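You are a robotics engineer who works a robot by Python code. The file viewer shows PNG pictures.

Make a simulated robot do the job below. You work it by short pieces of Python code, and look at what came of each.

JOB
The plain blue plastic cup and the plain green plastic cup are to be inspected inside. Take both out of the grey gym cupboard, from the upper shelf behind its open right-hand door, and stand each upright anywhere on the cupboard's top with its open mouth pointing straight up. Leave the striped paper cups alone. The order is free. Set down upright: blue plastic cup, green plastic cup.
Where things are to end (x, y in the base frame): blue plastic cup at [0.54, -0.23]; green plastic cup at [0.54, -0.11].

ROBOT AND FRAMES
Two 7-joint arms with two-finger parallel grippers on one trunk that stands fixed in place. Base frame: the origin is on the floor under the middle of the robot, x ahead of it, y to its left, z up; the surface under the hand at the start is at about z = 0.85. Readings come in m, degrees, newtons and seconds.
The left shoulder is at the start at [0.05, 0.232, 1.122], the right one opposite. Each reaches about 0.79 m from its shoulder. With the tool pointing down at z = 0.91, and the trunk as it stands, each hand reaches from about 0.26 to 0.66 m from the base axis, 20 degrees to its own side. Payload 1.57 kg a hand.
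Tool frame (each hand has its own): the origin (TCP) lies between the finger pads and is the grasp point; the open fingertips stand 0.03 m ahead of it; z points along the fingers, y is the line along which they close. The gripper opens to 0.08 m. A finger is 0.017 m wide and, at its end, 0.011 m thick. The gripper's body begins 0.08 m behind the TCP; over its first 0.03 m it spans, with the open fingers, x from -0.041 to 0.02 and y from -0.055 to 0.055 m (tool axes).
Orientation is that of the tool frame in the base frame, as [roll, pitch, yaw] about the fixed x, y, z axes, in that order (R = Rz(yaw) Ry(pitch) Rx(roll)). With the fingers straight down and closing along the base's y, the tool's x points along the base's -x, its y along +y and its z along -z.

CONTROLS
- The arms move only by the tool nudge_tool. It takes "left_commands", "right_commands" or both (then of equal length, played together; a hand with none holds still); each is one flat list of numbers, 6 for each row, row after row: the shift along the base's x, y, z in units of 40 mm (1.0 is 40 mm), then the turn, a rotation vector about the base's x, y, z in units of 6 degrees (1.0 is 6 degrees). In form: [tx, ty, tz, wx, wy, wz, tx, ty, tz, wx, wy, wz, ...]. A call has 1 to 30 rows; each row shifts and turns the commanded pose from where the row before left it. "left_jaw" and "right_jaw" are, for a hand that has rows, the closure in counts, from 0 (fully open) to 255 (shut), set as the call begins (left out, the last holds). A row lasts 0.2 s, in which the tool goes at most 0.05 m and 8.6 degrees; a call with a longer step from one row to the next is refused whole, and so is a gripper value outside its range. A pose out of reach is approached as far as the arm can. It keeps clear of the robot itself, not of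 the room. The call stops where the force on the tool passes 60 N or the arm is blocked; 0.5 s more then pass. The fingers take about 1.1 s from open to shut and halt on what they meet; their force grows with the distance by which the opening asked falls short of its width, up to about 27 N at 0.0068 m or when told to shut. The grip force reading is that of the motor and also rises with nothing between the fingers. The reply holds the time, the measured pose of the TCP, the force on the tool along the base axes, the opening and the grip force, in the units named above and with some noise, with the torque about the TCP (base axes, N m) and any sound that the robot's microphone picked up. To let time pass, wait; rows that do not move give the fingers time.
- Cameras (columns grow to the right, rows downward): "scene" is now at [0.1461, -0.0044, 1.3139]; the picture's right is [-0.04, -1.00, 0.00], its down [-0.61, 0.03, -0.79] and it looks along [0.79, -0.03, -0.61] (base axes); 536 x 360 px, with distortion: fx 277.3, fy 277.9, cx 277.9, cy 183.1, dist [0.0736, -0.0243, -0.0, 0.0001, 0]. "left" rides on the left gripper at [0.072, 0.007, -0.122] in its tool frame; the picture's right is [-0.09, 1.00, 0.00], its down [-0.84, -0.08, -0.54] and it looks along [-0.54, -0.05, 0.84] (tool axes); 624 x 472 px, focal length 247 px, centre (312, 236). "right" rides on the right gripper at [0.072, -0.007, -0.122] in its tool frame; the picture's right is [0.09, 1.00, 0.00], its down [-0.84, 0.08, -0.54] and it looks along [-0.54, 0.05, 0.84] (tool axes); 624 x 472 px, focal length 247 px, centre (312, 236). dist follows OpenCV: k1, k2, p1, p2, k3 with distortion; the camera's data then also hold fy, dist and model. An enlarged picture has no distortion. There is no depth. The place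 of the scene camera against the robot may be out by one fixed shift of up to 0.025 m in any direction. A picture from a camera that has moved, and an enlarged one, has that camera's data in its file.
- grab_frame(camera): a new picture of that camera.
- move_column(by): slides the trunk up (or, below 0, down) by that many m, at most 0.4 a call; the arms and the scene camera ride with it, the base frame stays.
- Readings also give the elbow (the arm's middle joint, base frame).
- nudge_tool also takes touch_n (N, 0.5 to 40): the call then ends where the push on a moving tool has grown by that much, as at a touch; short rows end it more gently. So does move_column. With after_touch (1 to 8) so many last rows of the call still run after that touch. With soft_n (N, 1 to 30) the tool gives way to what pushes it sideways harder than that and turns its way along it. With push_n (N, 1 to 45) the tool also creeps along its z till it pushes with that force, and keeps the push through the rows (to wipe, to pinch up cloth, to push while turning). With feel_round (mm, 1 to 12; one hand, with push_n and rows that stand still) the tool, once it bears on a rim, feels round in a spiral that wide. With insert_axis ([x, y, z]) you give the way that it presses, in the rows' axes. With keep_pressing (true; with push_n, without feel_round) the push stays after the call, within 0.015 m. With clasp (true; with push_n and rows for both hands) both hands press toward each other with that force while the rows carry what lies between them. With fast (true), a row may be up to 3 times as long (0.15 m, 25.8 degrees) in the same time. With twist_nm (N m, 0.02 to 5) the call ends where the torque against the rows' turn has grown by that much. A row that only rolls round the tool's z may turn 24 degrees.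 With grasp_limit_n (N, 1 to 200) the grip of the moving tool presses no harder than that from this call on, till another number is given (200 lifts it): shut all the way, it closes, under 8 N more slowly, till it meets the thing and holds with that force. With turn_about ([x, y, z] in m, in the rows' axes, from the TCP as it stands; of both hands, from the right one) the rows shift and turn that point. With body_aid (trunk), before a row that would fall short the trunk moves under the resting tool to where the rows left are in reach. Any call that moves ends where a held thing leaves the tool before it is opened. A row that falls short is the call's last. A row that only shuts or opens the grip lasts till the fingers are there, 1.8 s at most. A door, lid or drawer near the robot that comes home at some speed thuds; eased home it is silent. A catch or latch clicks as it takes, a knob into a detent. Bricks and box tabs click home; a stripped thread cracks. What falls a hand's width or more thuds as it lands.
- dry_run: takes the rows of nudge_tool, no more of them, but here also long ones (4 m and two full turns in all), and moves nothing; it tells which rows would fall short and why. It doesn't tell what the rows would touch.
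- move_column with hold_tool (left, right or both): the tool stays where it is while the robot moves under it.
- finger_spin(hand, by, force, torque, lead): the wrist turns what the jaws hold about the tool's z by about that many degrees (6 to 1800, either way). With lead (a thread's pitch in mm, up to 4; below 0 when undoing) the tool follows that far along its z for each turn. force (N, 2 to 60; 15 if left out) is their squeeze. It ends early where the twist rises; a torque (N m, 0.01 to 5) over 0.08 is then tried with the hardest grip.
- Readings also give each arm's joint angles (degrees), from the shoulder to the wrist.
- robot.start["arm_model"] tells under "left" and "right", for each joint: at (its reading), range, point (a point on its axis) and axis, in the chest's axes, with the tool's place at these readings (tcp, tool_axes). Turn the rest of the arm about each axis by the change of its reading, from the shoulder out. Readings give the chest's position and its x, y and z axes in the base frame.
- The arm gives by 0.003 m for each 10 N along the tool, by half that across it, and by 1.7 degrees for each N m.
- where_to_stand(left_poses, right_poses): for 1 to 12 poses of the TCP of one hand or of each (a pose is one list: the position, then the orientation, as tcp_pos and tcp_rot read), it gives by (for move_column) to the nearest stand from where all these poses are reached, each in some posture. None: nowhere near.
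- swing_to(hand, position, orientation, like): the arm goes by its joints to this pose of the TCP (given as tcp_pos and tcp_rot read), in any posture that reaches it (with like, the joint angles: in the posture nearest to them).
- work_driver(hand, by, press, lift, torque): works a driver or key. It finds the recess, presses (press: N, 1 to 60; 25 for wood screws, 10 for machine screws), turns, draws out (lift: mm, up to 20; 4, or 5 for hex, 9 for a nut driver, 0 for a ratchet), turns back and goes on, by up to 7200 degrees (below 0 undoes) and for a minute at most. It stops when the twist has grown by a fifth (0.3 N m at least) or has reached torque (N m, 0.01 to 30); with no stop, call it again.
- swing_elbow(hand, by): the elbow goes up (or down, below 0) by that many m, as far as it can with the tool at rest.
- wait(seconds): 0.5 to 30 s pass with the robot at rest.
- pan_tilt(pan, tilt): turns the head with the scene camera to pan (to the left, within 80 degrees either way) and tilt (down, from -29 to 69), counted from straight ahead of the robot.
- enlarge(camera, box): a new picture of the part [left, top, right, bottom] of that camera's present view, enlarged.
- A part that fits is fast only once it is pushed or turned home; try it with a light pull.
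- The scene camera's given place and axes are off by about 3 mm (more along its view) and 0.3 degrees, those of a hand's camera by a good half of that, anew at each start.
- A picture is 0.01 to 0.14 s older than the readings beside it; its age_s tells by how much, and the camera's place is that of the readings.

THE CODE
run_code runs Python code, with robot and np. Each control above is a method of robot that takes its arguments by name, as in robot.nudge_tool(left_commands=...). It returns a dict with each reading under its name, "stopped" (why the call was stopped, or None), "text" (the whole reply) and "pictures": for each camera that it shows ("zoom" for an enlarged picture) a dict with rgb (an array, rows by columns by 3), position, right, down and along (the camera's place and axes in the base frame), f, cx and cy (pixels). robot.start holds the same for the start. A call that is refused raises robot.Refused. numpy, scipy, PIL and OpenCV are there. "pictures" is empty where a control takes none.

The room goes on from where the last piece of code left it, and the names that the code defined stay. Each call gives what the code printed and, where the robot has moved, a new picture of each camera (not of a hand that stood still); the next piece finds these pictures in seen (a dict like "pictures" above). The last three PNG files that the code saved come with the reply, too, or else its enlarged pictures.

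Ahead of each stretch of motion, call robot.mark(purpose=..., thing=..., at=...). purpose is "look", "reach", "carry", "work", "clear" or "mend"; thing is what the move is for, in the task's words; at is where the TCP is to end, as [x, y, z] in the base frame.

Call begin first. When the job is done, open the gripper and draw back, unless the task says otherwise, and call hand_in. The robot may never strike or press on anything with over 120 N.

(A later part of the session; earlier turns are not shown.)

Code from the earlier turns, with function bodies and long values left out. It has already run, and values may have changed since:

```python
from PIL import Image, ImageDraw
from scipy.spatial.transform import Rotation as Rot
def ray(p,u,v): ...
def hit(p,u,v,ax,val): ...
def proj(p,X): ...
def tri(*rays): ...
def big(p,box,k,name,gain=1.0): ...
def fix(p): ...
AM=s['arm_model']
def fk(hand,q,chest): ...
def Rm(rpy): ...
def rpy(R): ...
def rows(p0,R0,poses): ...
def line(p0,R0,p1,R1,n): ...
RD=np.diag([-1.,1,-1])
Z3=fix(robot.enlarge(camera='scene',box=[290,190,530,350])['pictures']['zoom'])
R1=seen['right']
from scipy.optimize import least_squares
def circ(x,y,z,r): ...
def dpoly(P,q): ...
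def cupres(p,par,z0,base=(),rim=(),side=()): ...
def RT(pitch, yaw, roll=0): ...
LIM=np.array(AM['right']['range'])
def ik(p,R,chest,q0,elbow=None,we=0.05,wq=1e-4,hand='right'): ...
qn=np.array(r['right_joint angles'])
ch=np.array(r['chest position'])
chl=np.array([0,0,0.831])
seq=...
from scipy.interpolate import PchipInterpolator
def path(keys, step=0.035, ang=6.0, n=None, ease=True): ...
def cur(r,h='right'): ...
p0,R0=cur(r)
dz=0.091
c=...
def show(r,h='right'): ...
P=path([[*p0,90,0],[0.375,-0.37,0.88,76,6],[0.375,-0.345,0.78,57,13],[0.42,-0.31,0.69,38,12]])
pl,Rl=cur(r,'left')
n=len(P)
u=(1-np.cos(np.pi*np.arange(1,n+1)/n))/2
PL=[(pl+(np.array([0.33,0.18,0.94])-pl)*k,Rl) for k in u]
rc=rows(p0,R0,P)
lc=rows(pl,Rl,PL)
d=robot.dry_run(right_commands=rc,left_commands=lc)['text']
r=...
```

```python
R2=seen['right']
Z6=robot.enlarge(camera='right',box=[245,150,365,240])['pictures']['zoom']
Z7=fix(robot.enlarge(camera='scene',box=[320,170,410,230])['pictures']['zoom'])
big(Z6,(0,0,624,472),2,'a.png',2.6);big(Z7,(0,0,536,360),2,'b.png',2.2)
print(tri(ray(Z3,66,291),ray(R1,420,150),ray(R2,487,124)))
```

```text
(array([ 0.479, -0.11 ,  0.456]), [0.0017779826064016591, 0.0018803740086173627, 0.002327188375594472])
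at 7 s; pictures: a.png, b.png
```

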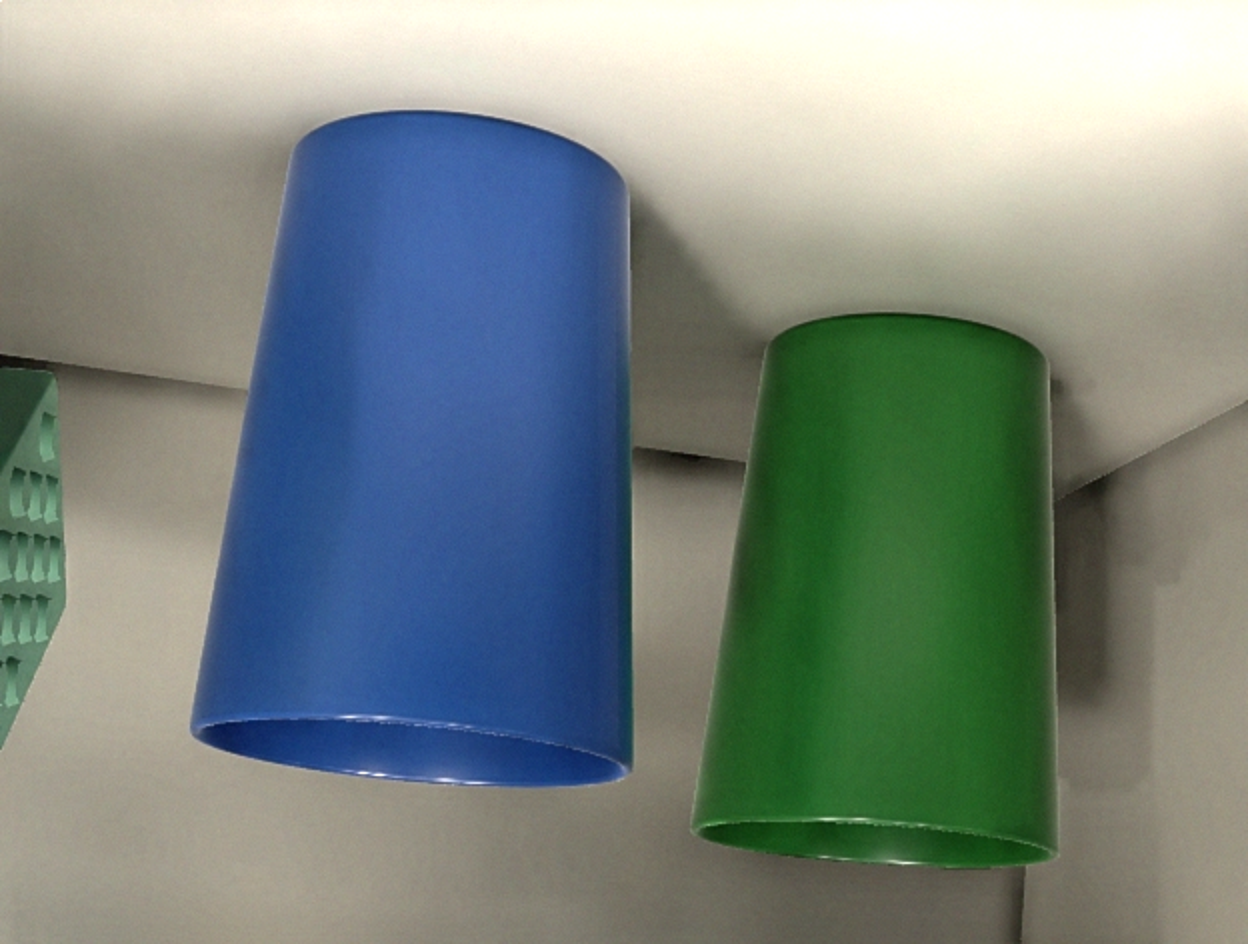

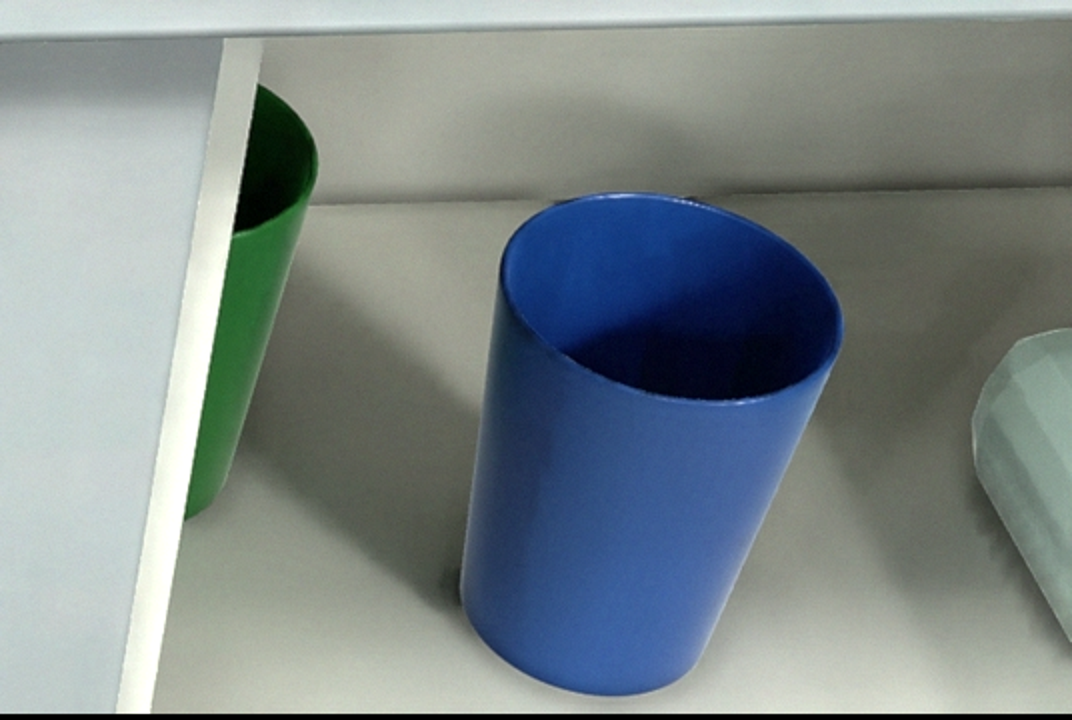

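```python
h2=lambda L:np.array(L,float)/2
b6=(h2([(292,152),(330,122),(420,110),(520,123),(590,150),(627,185)]),h2([(191,731),(260,716),(380,714),(520,730),(600,750),(632,770),(560,787),(450,785),(330,773),(240,755)]),h2([(278,240),(248,400),(210,615),(631,300),(632,450),(633,700)]))
g6=(h2([(766,348),(810,321),(890,312),(980,323),(1045,355)]),h2([(691,830),(760,817),(870,817),(980,829),(1059,855),(1000,868),(900,865),(780,854)]),h2([(745,470),(716,660),(1053,480),(1057,700)]))
b7=(h2([(462,605),(490,650),(550,685),(620,696),(670,685),(698,662)]),h2([(500,275),(530,218),(620,192),(720,208),(800,255),(843,325),(805,381),(720,404),(620,388),(540,340)]),h2([(484,400),(468,540),(795,440),(735,580)]))
g7=(h2([(186,520),(212,502)]),h2([(258,84),(300,118),(318,160),(290,212),(234,236)]),h2([(285,280),(245,415)]))
def f(v):
    z0=v[0];bl=v[1:6];gr=v[6:11]
    return cupres(Z6,bl,z0,*b6)+cupres(Z7,bl,z0,*b7)+cupres(Z6,gr,z0,*g6)+cupres(Z7,gr,z0,*g7)
o=least_squares(f,[0.453,0.708,-0.287,0.0286,0.037,0.101,0.769,-0.184,0.0286,0.037,0.101])
np.set_printoptions(precision=4);print(o.x,np.sqrt(np.mean(o.fun**2)))
for z0 in (0.45,0.455,0.46):
    print(z0,[least_squares(lambda v:cupres(p,v,z0,*d),x0).x for p,d,x0 in[(Z6,b6,o.x[1:6]),(Z7,b7,o.x[1:6]),(Z6,g6,o.x[6:])]])
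```

```text
[ 0.4565  0.7062 -0.2845  0.0283  0.0367  0.0992  0.7663 -0.1817  0.0291  0.0369  0.0984] 1.4301244610751058
0.45 [array([ 0.7244, -0.2813,  0.0297,  0.0382,  0.1027]), array([ 0.7131, -0.2887,  0.0291,  0.0371,  0.1007]), array([ 0.784 , -0.1754,  0.0297,  0.0382,  0.1023])]
0.455 [array([ 0.7109, -0.2834,  0.0288,  0.037 ,  0.0995]), array([ 0.7083, -0.2863,  0.0289,  0.0367,  0.0999]), array([ 0.7688, -0.1807,  0.0288,  0.037 ,  0.0992])]
0.46 [array([ 0.6975, -0.2854,  0.0279,  0.0358,  0.0964]), array([ 0.7035, -0.2838,  0.0286,  0.0364,  0.099 ]), array([ 0.7535, -0.186 ,  0.0279,  0.0359,  0.0961])]
at 7 s; pictures: none, as the robot has not moved
```

```python
p0,R0=cur(r)
tips=[p0+R0@np.array([x,y,0.03]) for y in(-0.04,0.04) for x in (0.0085,-0.0085)]
print(proj(R2,tips),proj(Z6,tips[:2])*2)
app=[[*p0,38,12.5],[0.53,-0.297,0.575,33,7],[0.63,-0.289,0.54,30,4],[0.706,-0.284,0.513,30,4]]
def coarse(K): return [(np.array(k[:3]),RT(*k[3:])) for k in K]
cands={
'a':[[0.69,-0.285,0.54,30,4],[0.55,-0.30,0.585,30,10],[0.42,-0.32,0.66,30,25],[0.365,-0.32,0.76,30,35],[0.365,-0.32,0.86,30,35],[0.39,-0.31,0.94,30,35],[0.48,-0.26,0.95,30,30],[0.54,-0.23,0.905,30,28]],
'b':[[0.69,-0.285,0.54,30,4],[0.55,-0.30,0.585,30,10],[0.42,-0.32,0.66,30,30],[0.365,-0.31,0.76,30,48],[0.365,-0.31,0.86,30,52],[0.39,-0.30,0.94,30,52],[0.48,-0.26,0.95,30,48],[0.54,-0.23,0.905,30,45]],
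'c':[[0.69,-0.285,0.54,30,4],[0.55,-0.32,0.585,30,4],[0.42,-0.38,0.66,30,6],[0.365,-0.42,0.76,30,10],[0.365,-0.42,0.86,30,10],[0.39,-0.39,0.94,30,10],[0.48,-0.29,0.95,30,10],[0.54,-0.23,0.905,30,10]],
}
for k,v in cands.items():
    print(k,robot.dry_run(right_commands=rows(p0,R0,coarse(app[1:]+v)))['text'])
print(robot.dry_run(right_commands=rows(p0,R0,coarse([[0.55,-0.22,0.59,28,6],[0.68,-0.19,0.545,25,6],[0.762,-0.182,0.517,25,6]])))['text'])
```

```text
[[252.9898 189.0617]
 [253.899  212.3059]
 [374.1481 199.5775]
 [368.6217 221.7393]] [[ 83.0747 410.2262]
 [ 92.5307 651.9736]]
a every row is in reach
b every row is in reach
c every row is in reach
every row is in reach
at 7 s; pictures: scene
```

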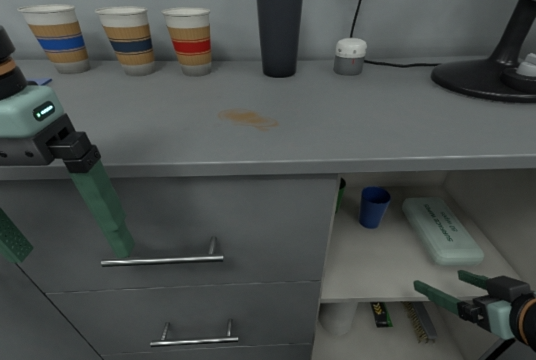

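```python
P=path(app,step=0.032);rc=rows(p0,R0,P)
d=robot.dry_run(right_commands=rc)['text'];print(len(P),d)
if d.startswith('every'):
    robot.mark(purpose='reach',thing='blue plastic cup',at=[0.706,-0.284,0.513])
    r=robot.nudge_tool(right_commands=rc,right_jaw=0);show(r)
    def overlay(p,cups,name,k=2,gain=2.0):
        im=Image.fromarray(np.clip(p['rgb']*float(gain),0,255).astype(np.uint8));im=im.resize((im.width*k,im.height*k),Image.BICUBIC);dr=ImageDraw.Draw(im)
        for x,y,z in cups:
            for c_ in (circ(x,y,z,0.0286),circ(x,y,z+0.099,0.0368)):
                dr.line([tuple(q) for q in proj(p,c_)*k],fill=(255,255,0),width=1)
        im.save(name)
    overlay(robot.grab_frame(camera='right')['pictures']['right'],[(0.7065,-0.2845,0.4565),(0.766,-0.1817,0.4565)],'a.png')
```

```text
11 every row is in reach
stopped None
right tcp_pos [0.7049, -0.284, 0.5145]
right tcp_rot [-179.9, 60.0, -176.3]
right force [-0.7, 0.1, -0.1]
right ft_torque [-0.01, 0.04, -0.02]
right width 0.0801
right grip_force 0.1
right joint angles [38.4, 19.2, -21.1, 59.7, 21.7, -33.0, 6.8]
right elbow [0.2378, -0.3211, 0.6217]
chest [-0.0014, 0.0003, 0.8318] clock 9.9 [-0.001, 0.442]
["right joints allow a turn about the tool's z of: [120.0, -320.0]"]
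at 10 s; pictures: scene, right, a.png
```

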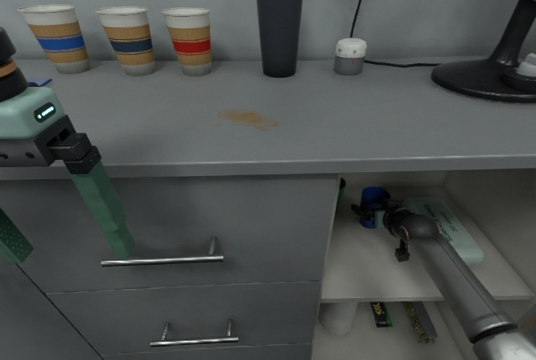

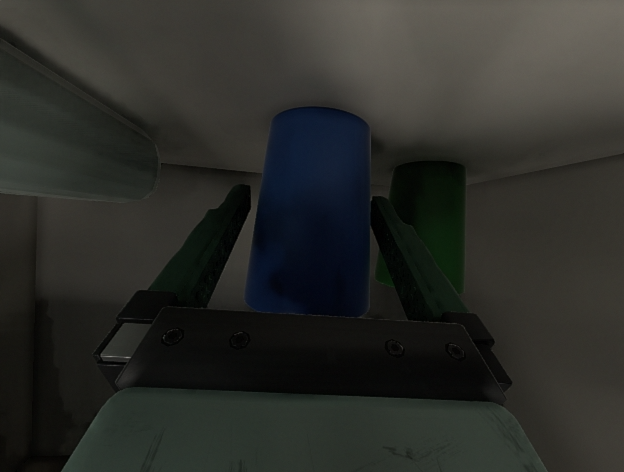

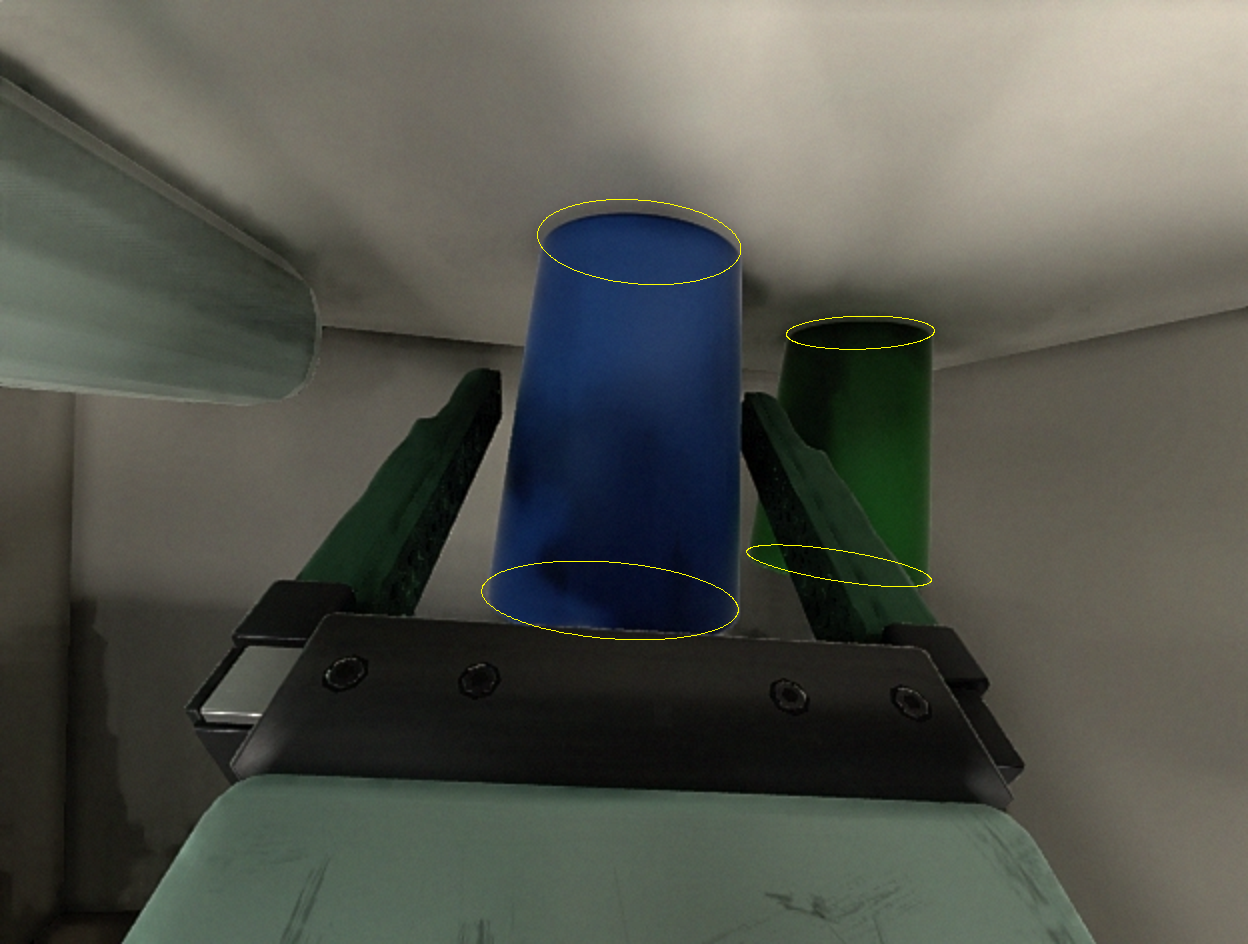

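```python
R3=seen['right']
robot.mark(purpose='reach',thing='blue plastic cup',at=[0.706,-0.284,0.513])
r=robot.nudge_tool(right_commands=[0.]*6,right_jaw=255,grasp_limit_n=15);show(r)
R4=r['pictures'].get('right') or robot.grab_frame(camera='right')['pictures']['right']
pg,Rg=cur(r)
b3=(h2([(546,243),(580,220),(625,213),(680,220),(720,236),(738,253)]),h2([(491,595),(510,612),(738,610),(715,628)]),h2([(530,330),(505,480),(741,330),(739,520)]))
g3=(h2([(790,334),(820,323),(860,320),(900,322),(930,332)]),h2([(752,553),(928,578)]),h2([(780,385),(930,420),(929,520)]))
def f(v):
    z0=v[0];bl=[v[1],v[2],*v[5:]];gr=v[3:]
    return cupres(Z6,bl,z0,*b6)+cupres(Z6,gr,z0,*g6)+list(3*np.array(cupres(R3,bl,z0,*b3)+cupres(R3,gr,z0,*g3)))
o=least_squares(f,[0.456,0.708,-0.284,0.769,-0.182,0.0286,0.037,0.1]);print(o.x,np.sqrt(np.mean(o.fun**2)))
```

```text
stopped None
right tcp_pos [0.7048, -0.2845, 0.5144]
right tcp_rot [-179.9, 60.0, -176.3]
right force [0.2, -0.2, -0.1]
right ft_torque [0.01, 0.03, 0.01]
right width 0.0672
right grip_force 12.8
right joint angles [38.4, 19.3, -21.1, 59.6, 21.9, -33.0, 6.7]
right elbow [0.2383, -0.3246, 0.624]
chest [-0.0014, 0.0003, 0.8318] clock 11.0 [-0.001, 0.442]
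["right joints allow a turn about the tool's z of: [120.0, -320.0]"]
[ 0.4574  0.7092 -0.2834  0.7664 -0.1818  0.028   0.0369  0.0977] 2.8822183640968393
at 11 s; pictures: scene, right
```

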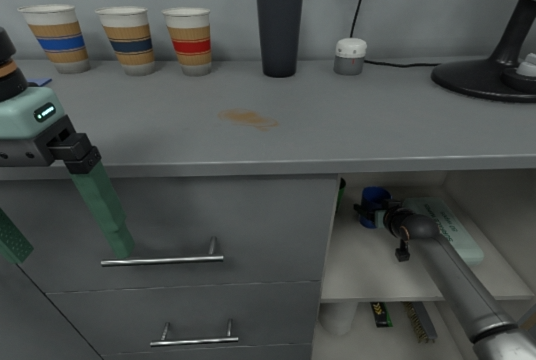

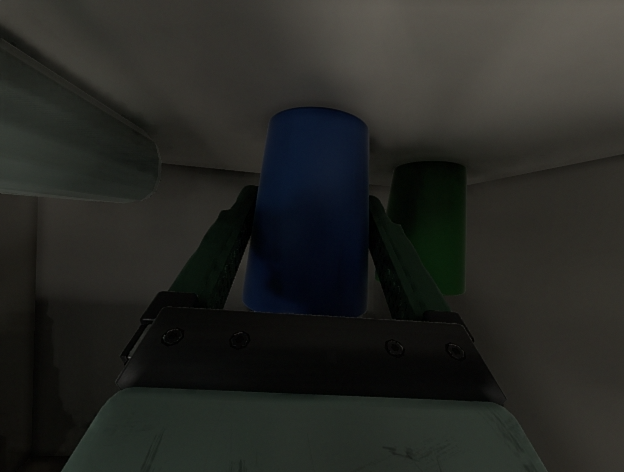

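```python
p0,R0=cur(r)
def clear_edge(P,ahead=0.005,below=0.058,above=0.043):
    m=9
    for (a,_),(b,_) in zip(P[:-1],P[1:]):
        for t in np.linspace(0,1,6):
            p=a+(b-a)*t
            if p[0]>0.5: continue
            dx=max(0,0.435-(p[0]+ahead+0.037));dz=max(0,0.828-(p[2]+above),(p[2]-below)-0.85)
            m=min(m,np.hypot(dx,dz))
    return m
keys=[[*p0,30,3.7],[0.69,-0.286,0.542,30,4],[0.55,-0.30,0.59,30,10],[0.42,-0.325,0.67,30,22],[0.362,-0.335,0.77,30,31],[0.36,-0.335,0.87,30,33],[0.39,-0.315,0.945,30,33],[0.475,-0.267,0.955,30,30],[0.536,-0.232,0.922,30,28]]
P=path(keys,step=0.033);rc=rows(p0,R0,P)
d=robot.dry_run(right_commands=rc)['text'];print(len(P),d,clear_edge(P))
if d.startswith('every') and clear_edge(P)>0.022:
    robot.mark(purpose='carry',thing='blue plastic cup',at=[0.536,-0.232,0.906])
    r=robot.nudge_tool(right_commands=rc);show(r)
    Z8=fix(robot.enlarge(camera='scene',box=[356,0,536,150])['pictures']['zoom'])
```

```text
26 every row is in reach 0.02397203299138037
stopped None
right tcp_pos [0.5378, -0.2334, 0.9235]
right tcp_rot [-179.7, 60.0, -151.7]
right force [1.1, -0.4, 0.2]
right ft_torque [0.03, 0.04, -0.02]
right width 0.0671
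right grip_force 13.0
right joint angles [-35.4, 119.7, 59.5, 103.3, 104.6, -43.7, 15.5]
right elbow [0.1497, -0.4777, 0.9593]
chest [-0.0014, 0.0003, 0.8318] clock 16.6 [-0.001, 0.442]
["right joints allow a turn about the tool's z of: [190.0, -190.0]"]
at 17 s; pictures: scene, right, 046_zoom.png
```

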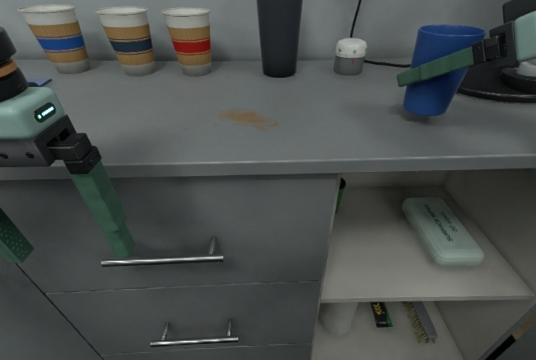

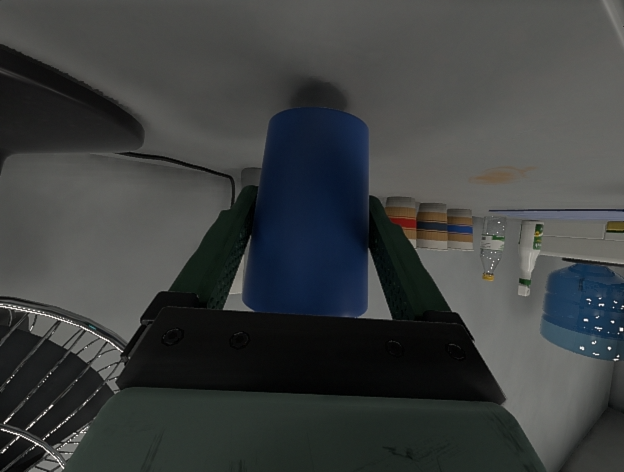

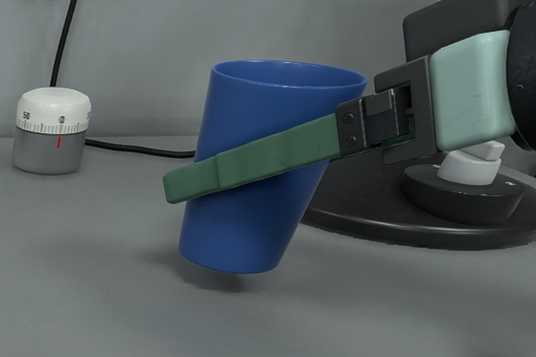

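```python
robot.mark(purpose='carry',thing='blue plastic cup',at=[0.536,-0.232,0.906])
rc=[]
for dz_,k in [(0.005,1),(0.005,1),(0.004,0),(0.002,0),(0.002,0),(0.002,0),(0.002,0),(0.002,0)]: rc+=[-0.0005*k/0.04,0.0005*k/0.04,-dz_/0.04,0,0,0]
r=robot.nudge_tool(right_commands=rc,touch_n=2.5);show(r)
Z8=fix(robot.enlarge(camera='scene',box=[356,0,536,150])['pictures']['zoom'])
overlay(Z8,[(0.54,-0.23,0.849)],'a.png',gain=1.4)
```

```text
stopped stopped in row 6 (right hand): the force on the tool changed by as much as was asked; the commanded pose now lies on the row's line, as far along as the tool got
right tcp_pos [0.5364, -0.2326, 0.9053]
right tcp_rot [-179.8, 60.0, -151.7]
right force [-0.7, -1.1, -0.1]
right ft_torque [-0.03, 0.01, 0.01]
right width 0.0671
right grip_force 12.8
right joint angles [-35.9, 118.7, 57.7, 106.0, 101.9, -41.4, 17.6]
right elbow [0.1487, -0.4823, 0.9533]
chest [-0.0014, 0.0003, 0.8317] clock 18.3 [-0.001, 0.442]
["right joints allow a turn about the tool's z of: [190.0, -190.0]", "stopped in row 6 (right hand): the force on the tool changed by as much as was asked; the commanded pose now lies on the row's line, as far along as the tool got"]
at 18 s; pictures: scene, right, a.png
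```

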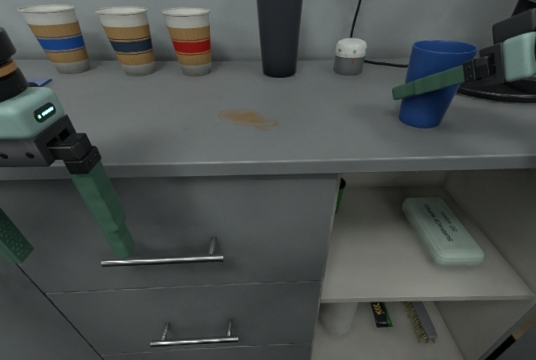

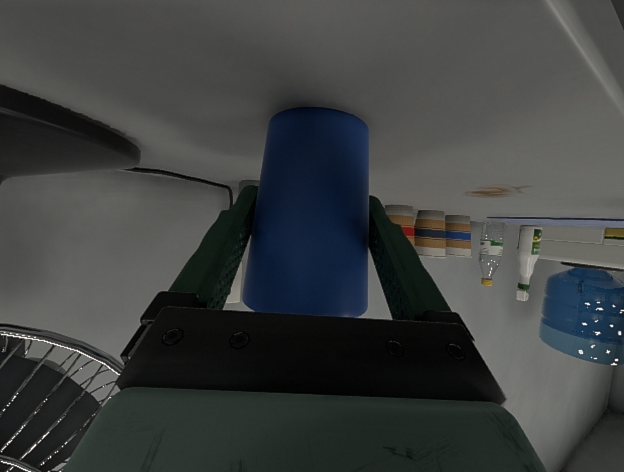

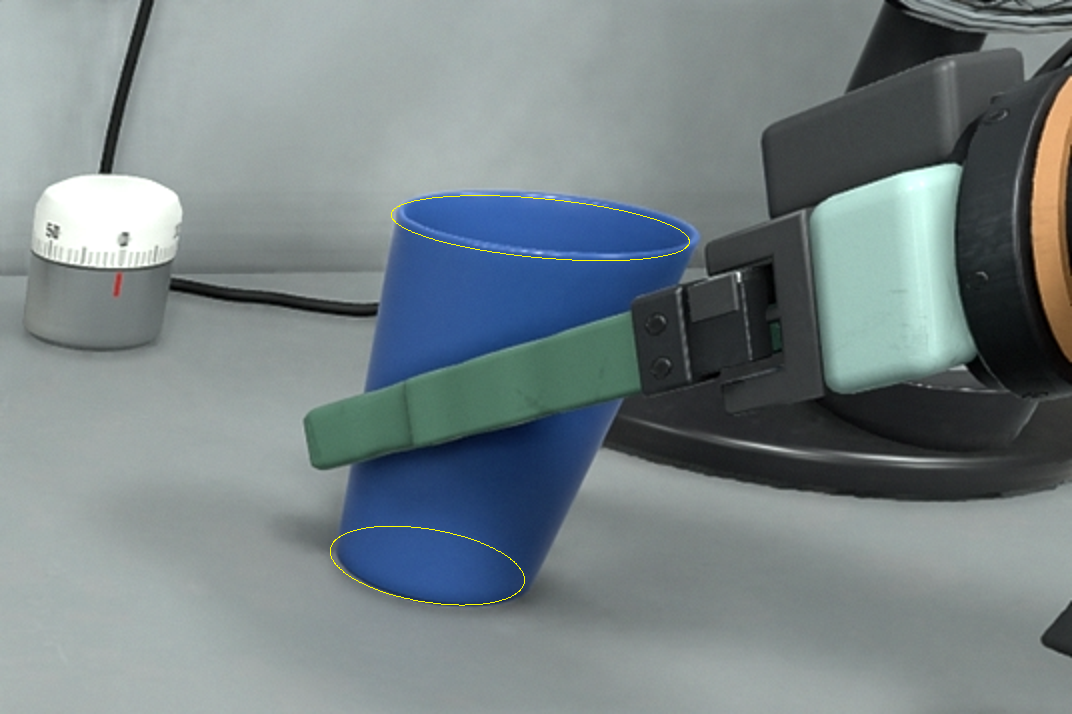

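```python
p0,R0=cur(r)
k1=[[*p0,30,28.3],[0.47,-0.2684,0.915,30,28.3],[0.385,-0.315,0.905,30,31]]
k2=[k1[-1],[0.368,-0.325,0.85,30,32],[0.375,-0.32,0.77,30,30],[0.44,-0.285,0.67,30,22],[0.56,-0.225,0.595,29,12],[0.68,-0.194,0.545,29,8],[0.761,-0.1825,0.514,29,8]]
P1=path(k1,step=0.035);P2=path(k2,step=0.035)
d=robot.dry_run(right_commands=rows(p0,R0,P1+P2))['text'];print(len(P1),len(P2),d,clear_edge((P1+P2)[4:],ahead=0.012,below=0.025,above=0.01))
if d.startswith('every'):
    robot.mark(purpose='clear',thing='blue plastic cup',at=k1[-1][:3])
    r=robot.nudge_tool(right_commands=[0.]*6,right_jaw=0);print(r['right_width'],r['right_tcp_pos'],r['stopped'])
    assert r['right_width']>0.078
    r=robot.nudge_tool(right_commands=rows(p0,R0,P1));show(r)
    assert r['stopped'] is None
    p1,R1_=cur(r)
    robot.mark(purpose='reach',thing='green plastic cup',at=k2[-1][:3])
    r=robot.nudge_tool(right_commands=rows(np.array(k1[-1][:3]),RT(*k1[-1][3:]),P2));show(r)
    R5=robot.grab_frame(camera='right')['pictures']['right']
    overlay(R5,[(0.7665,-0.1818,0.4574)],'a.png')
```

```text
6 20 every row is in reach 0.012249653409618493
0.0802 [0.5364, -0.2326, 0.9052] None
stopped None
right tcp_pos [0.3859, -0.314, 0.9022]
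right tcp_rot [179.5, 60.2, -149.7]
right force [0.7, 0.6, 0.0]
right ft_torque [0.01, -0.01, -0.01]
right width 0.0802
right grip_force 0.0
right joint angles [-15.6, 83.5, 61.8, 124.3, 106.9, -71.0, 6.9]
right elbow [0.0553, -0.5273, 0.8148]
chest [-0.0014, 0.0003, 0.8318] clock 20.5 [-0.001, 0.442]
["right joints allow a turn about the tool's z of: [160.0, -180.0]"]
stopped None
right tcp_pos [0.7617, -0.1804, 0.5159]
right tcp_rot [179.3, 60.8, -172.6]
right force [-0.3, 0.2, -0.7]
right ft_torque [0.02, -0.01, -0.01]
right width 0.0802
right grip_force 0.0
right joint angles [57.2, 5.6, -36.9, 27.4, 26.0, -18.8, 9.2]
right elbow [0.3052, -0.2489, 0.6899]
chest [0.0002, -0.0, 0.8332] clock 24.9 [-0.001, 0.442]
["right joints allow a turn about the tool's z of: [280.0, -320.0]"]
at 25 s; pictures: scene, right, a.png
```

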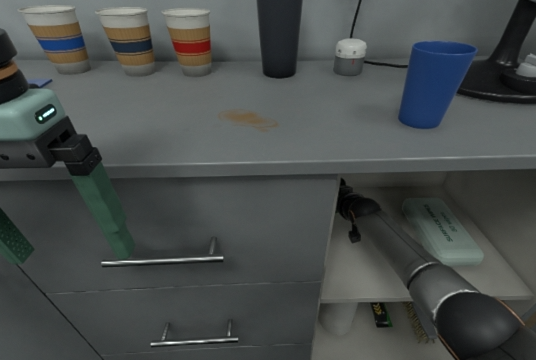

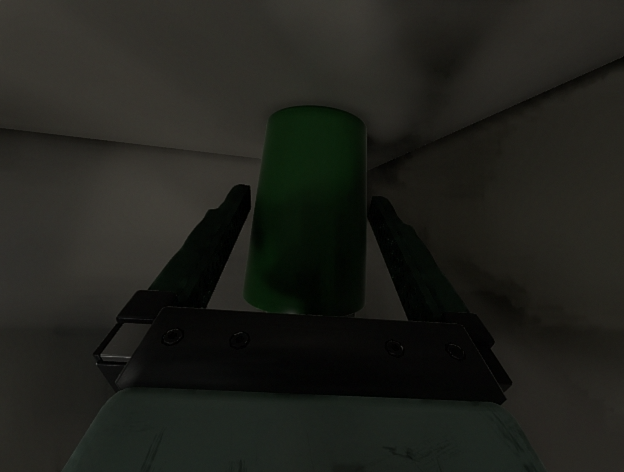

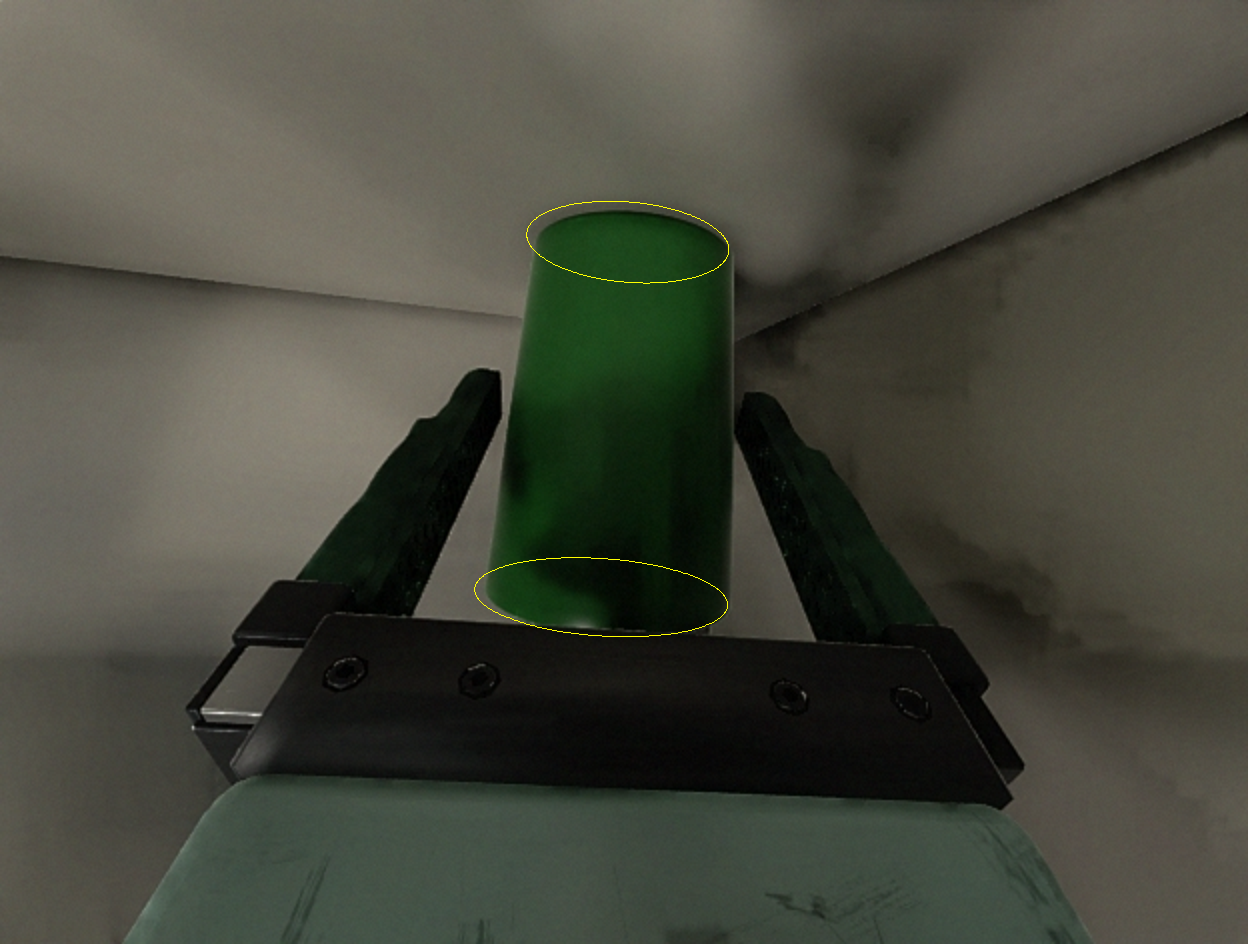

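```python
robot.mark(purpose='reach',thing='green plastic cup',at=k2[-1][:3])
r=robot.nudge_tool(right_commands=[0.]*6,right_jaw=255,grasp_limit_n=15);show(r)
p0,R0=cur(r);pg,Rg=p0,R0
gp=[[x,y,z] for x in(-0.0085,0.0085) for y in(-0.055,0.055) for z in np.linspace(-0.08,0.03,12)]
gp+=[[x,y,z] for x in(-0.045,-0.01,0.025) for y in(-0.058,0,0.058) for z in np.linspace(-0.22,-0.08,10)]
gp+=[[x,y,z] for x in(0.05,0.1) for y in(-0.03,0.02) for z in(-0.16,-0.11)]
gp=np.array(gp)
def clear_cup(P,c_=(0.54,-0.231)):
    out=[]
    for p,R in P:
        W=np.vstack([p+gp@R.T,circ(p[0]+0.005,p[1]+0.002,p[2]-0.058,0.03)[::20],circ(p[0]+0.005,p[1]+0.002,p[2],0.037)[::20]])
        dr=np.maximum(0,np.hypot(W[:,0]-c_[0],W[:,1]-c_[1])-0.037);dz=np.maximum(0,np.maximum(W[:,2]-0.948,0.848-W[:,2]))
        out.append(np.hypot(dr,dz).min())
    return np.array(out)
keys=[[*p0,29.2,7.4],[0.742,-0.185,0.543,29.2,8],[0.58,-0.23,0.595,29.2,12],[0.43,-0.295,0.67,29.2,23],[0.358,-0.32,0.77,29.2,32],[0.356,-0.305,0.87,29.2,34],[0.38,-0.245,0.945,29.2,32],[0.445,-0.155,0.96,29.2,24],[0.5345,-0.1115,0.924,29.2,18]]
P=path(keys,step=0.035);rc=rows(p0,RT(29.2,7.4),P)
print(len(P),robot.dry_run(right_commands=rc)['text'],clear_edge(P,ahead=0.006),clear_cup(P)[-10:])
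```

```text
stopped None
right tcp_pos [0.7617, -0.1798, 0.5166]
right tcp_rot [179.3, 60.7, -172.6]
right force [0.2, -0.8, 0.6]
right ft_torque [0.03, -0.03, 0.03]
right width 0.0663
right grip_force 16.3
right joint angles [57.2, 5.5, -36.9, 27.2, 26.0, -18.7, 9.1]
right elbow [0.3052, -0.2489, 0.6899]
chest [0.0002, 0.0001, 0.8332] clock 26.2 [-0.001, 0.442]
["right joints allow a turn about the tool's z of: [280.0, -320.0]"]
28 every row is in reach 0.028641182226489884 [0.1127 0.0999 0.0805 0.0573 0.0379 0.0253 0.0201 0.0232 0.024  0.0234]
at 26 s; pictures: scene, right
```

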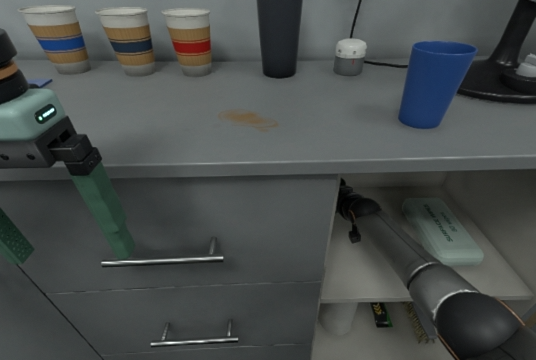

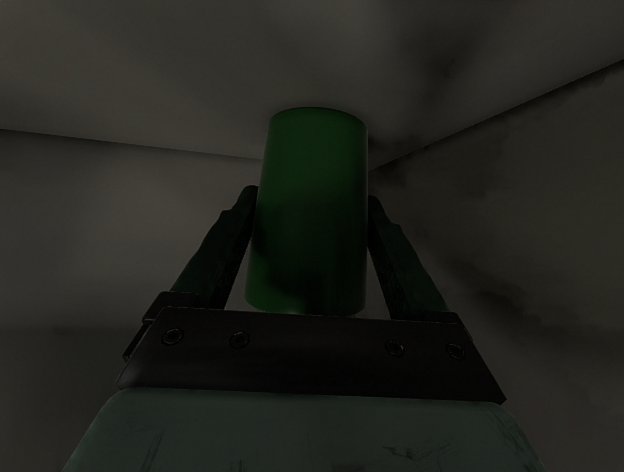

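```python
keys=[[*p0,29.2,7.4],[0.742,-0.185,0.543,29.2,8],[0.58,-0.23,0.595,29.2,12],[0.43,-0.295,0.67,29.2,23],[0.358,-0.315,0.77,29.2,32],[0.356,-0.295,0.87,29.2,34],[0.378,-0.23,0.945,29.2,32],[0.44,-0.143,0.96,29.2,24],[0.5345,-0.1115,0.922,29.2,18]]
P=path(keys,step=0.035);rc=rows(p0,RT(29.2,7.4),P)
d=robot.dry_run(right_commands=rc)['text'];print(len(P),d,clear_edge(P,ahead=0.006),clear_cup(P)[-8:])
if d.startswith('every') and len(P)<=30:
    robot.mark(purpose='carry',thing='green plastic cup',at=[0.5345,-0.1115,0.907])
    r=robot.nudge_tool(right_commands=rc);show(r)
    Z9=fix(robot.enlarge(camera='scene',box=[280,0,500,150])['pictures']['zoom'])
    overlay(Z9,[(0.54,-0.23,0.849),(0.54,-0.11,r['right_tcp_pos'][2]-0.058)],'a.png',gain=1.4)
```

```text
28 every row is in reach 0.029465122630874578 [0.0784 0.0593 0.045  0.0365 0.0305 0.0299 0.0263 0.0234]
stopped None
right tcp_pos [0.5348, -0.1117, 0.9209]
right tcp_rot [180.0, 61.0, -161.4]
right force [1.2, -0.3, -0.4]
right ft_torque [0.03, 0.01, 0.0]
right width 0.0663
right grip_force 15.7
right joint angles [-42.9, 138.3, 70.7, 109.1, 76.8, -52.3, 60.5]
right elbow [0.2123, -0.4128, 0.9953]
chest [-0.0001, 0.0003, 0.8325] clock 32.4 [-0.001, 0.442]
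["right joints allow a turn about the tool's z of: [110.0, -230.0]"]
at 32 s; pictures: scene, right, a.png
```

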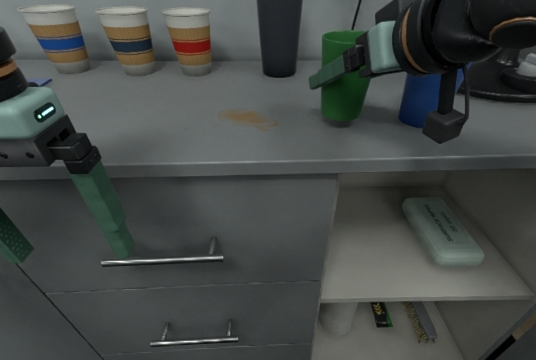

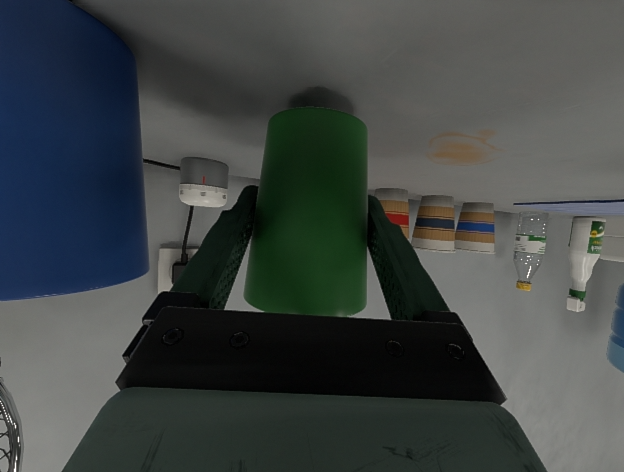

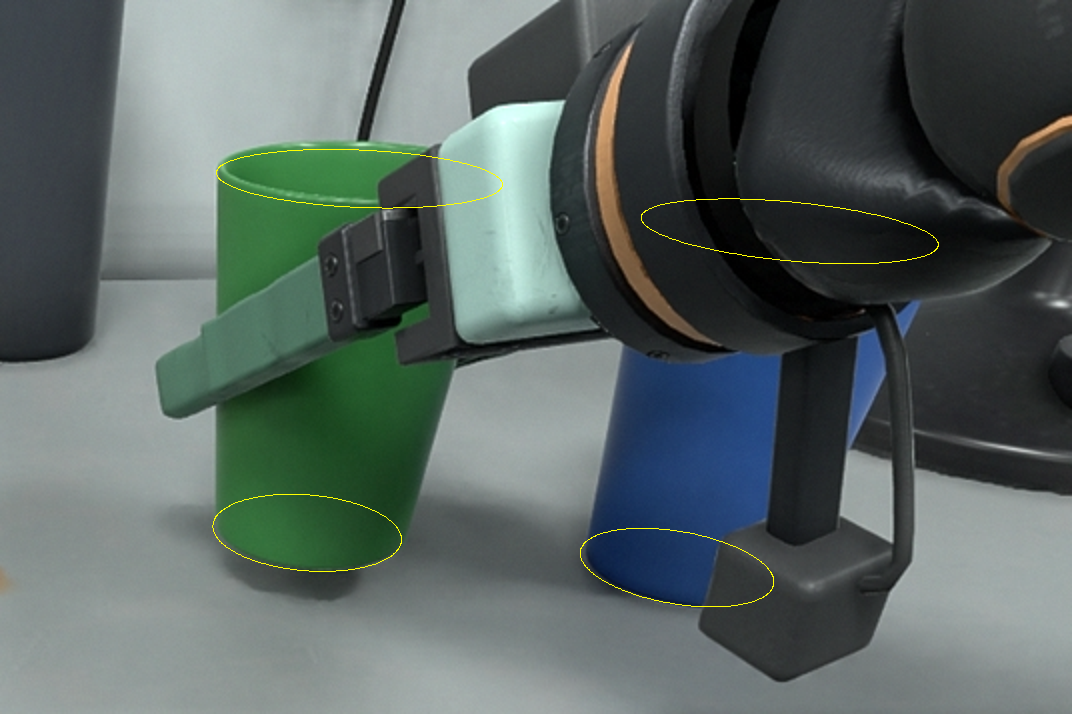

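```python
robot.mark(purpose='carry',thing='green plastic cup',at=[0.5345,-0.1115,0.907])
rc=[]
for dz_ in [0.005,0.004,0.002,0.002,0.002,0.002,0.002]: rc+=[0,0,-dz_/0.04,0,0,0]
r=robot.nudge_tool(right_commands=rc,touch_n=2.5);show(r)
Z9=fix(robot.enlarge(camera='scene',box=[280,0,500,150])['pictures']['zoom'])
overlay(Z9,[(0.54,-0.11,0.849)],'a.png',gain=1.4)
```

```text
stopped stopped in row 7 (right hand): the force on the tool changed by as much as was asked; the commanded pose now lies on the row's line, as far along as the tool got
right tcp_pos [0.5338, -0.1127, 0.9071]
right tcp_rot [179.9, 61.0, -161.6]
right force [-0.3, -0.3, 0.4]
right ft_torque [0.03, 0.0, -0.03]
right width 0.0663
right grip_force 15.7
right joint angles [-43.6, 137.7, 69.5, 111.1, 74.1, -51.4, 63.0]
right elbow [0.2145, -0.4167, 0.9936]
chest [-0.0001, 0.0003, 0.8325] clock 34.3 [-0.001, 0.442]
["right joints allow a turn about the tool's z of: [110.0, -240.0]", "stopped in row 7 (right hand): the force on the tool changed by as much as was asked; the commanded pose now lies on the row's line, as far along as the tool got"]
at 34 s; pictures: scene, right, a.png
```

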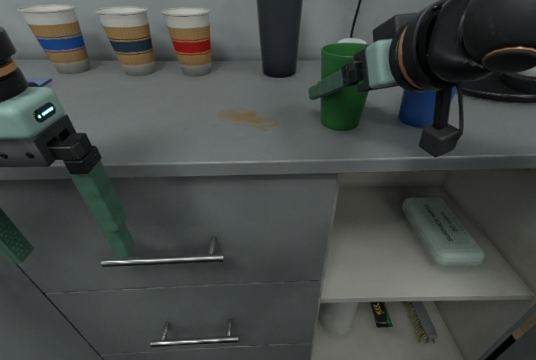

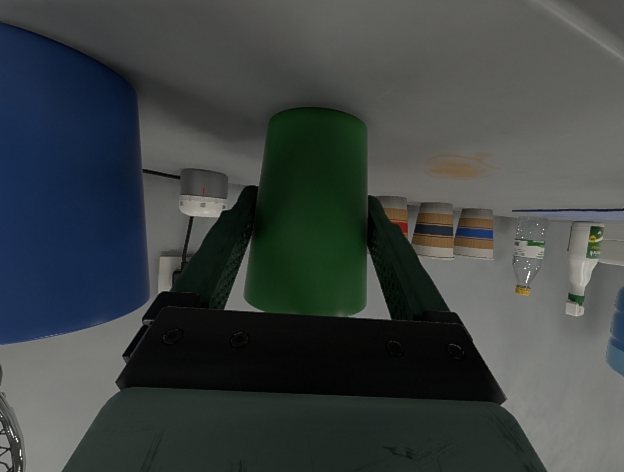

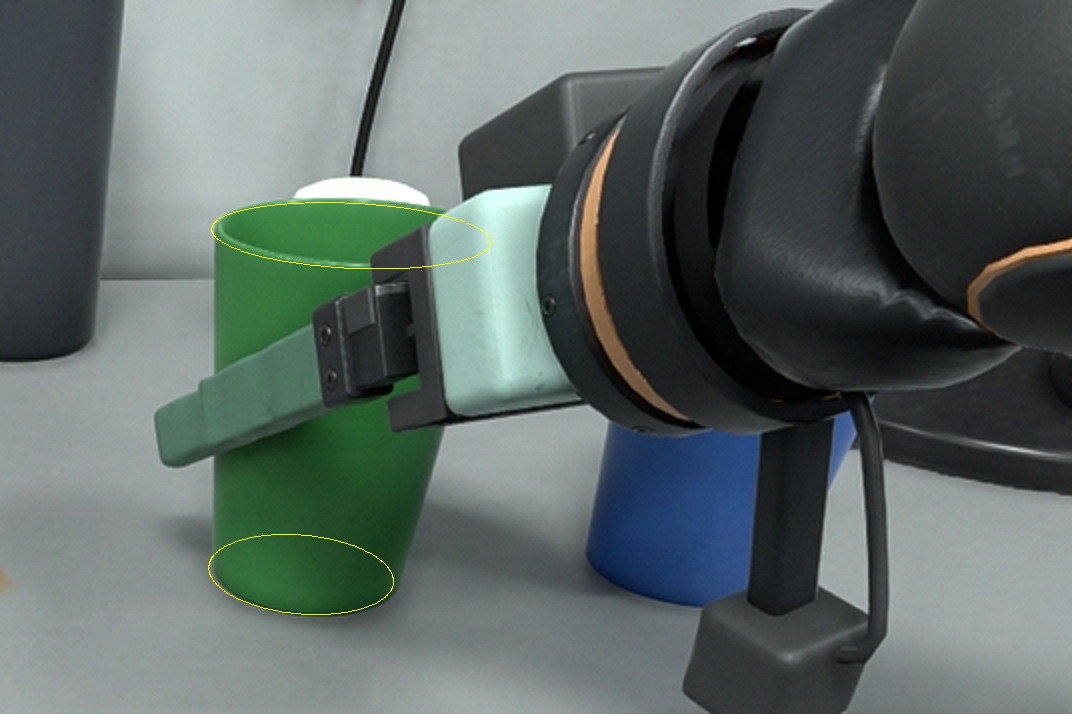

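```python
p0,R0=cur(r)
u=np.array([np.cos(np.radians(18.5)),np.sin(np.radians(18.5)),0])
k=[[*p0,29,18.5],[*(p0-0.05*u+[0,0,0.012]),29,18.5],[*(p0-0.10*u+[0,0,0.026]),29,18.5],[0.385,-0.215,0.955,30,26]]
P=path(k,step=0.033);rc=rows(p0,RT(29,18.5),P)
d=robot.dry_run(right_commands=rc)['text'];print(len(P),d,clear_cup(P))
if d.startswith('every') and clear_cup(P).min()>0.015:
    robot.mark(purpose='clear',thing='green plastic cup',at=k[-1][:3])
    r=robot.nudge_tool(right_commands=[0.]*6,right_jaw=0);print(r['right_width'],r['stopped'])
    assert r['right_width']>0.078
    r=robot.nudge_tool(right_commands=rc);show(r)
    Z9=fix(robot.enlarge(camera='scene',box=[280,0,500,150])['pictures']['zoom'])
    overlay(Z9,[(0.54,-0.11,0.849),(0.54,-0.23,0.849)],'a.png',gain=1.4)
    overlay(robot.grab_frame(camera='right')['pictures']['right'],[(0.54,-0.11,0.849),(0.54,-0.23,0.849)],'b.png',gain=1.6)
```

```text
7 every row is in reach [0.0222 0.0223 0.0263 0.0379 0.0499 0.0627 0.0687]
0.0803 None
stopped None
right tcp_pos [0.3851, -0.2139, 0.9541]
right tcp_rot [179.5, 60.2, -154.5]
right force [-0.8, 0.9, 0.6]
right ft_torque [0.02, 0.0, -0.01]
right width 0.0803
right grip_force 0.1
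right joint angles [-24.5, 105.9, 75.9, 128.0, 102.0, -65.9, 36.6]
right elbow [0.0959, -0.509, 0.9216]
chest [-0.0001, 0.0003, 0.8329] clock 36.7 [-0.001, 0.442]
["right joints allow a turn about the tool's z of: [130.0, -210.0]"]
at 37 s; pictures: scene, right, a.png, b.png
```

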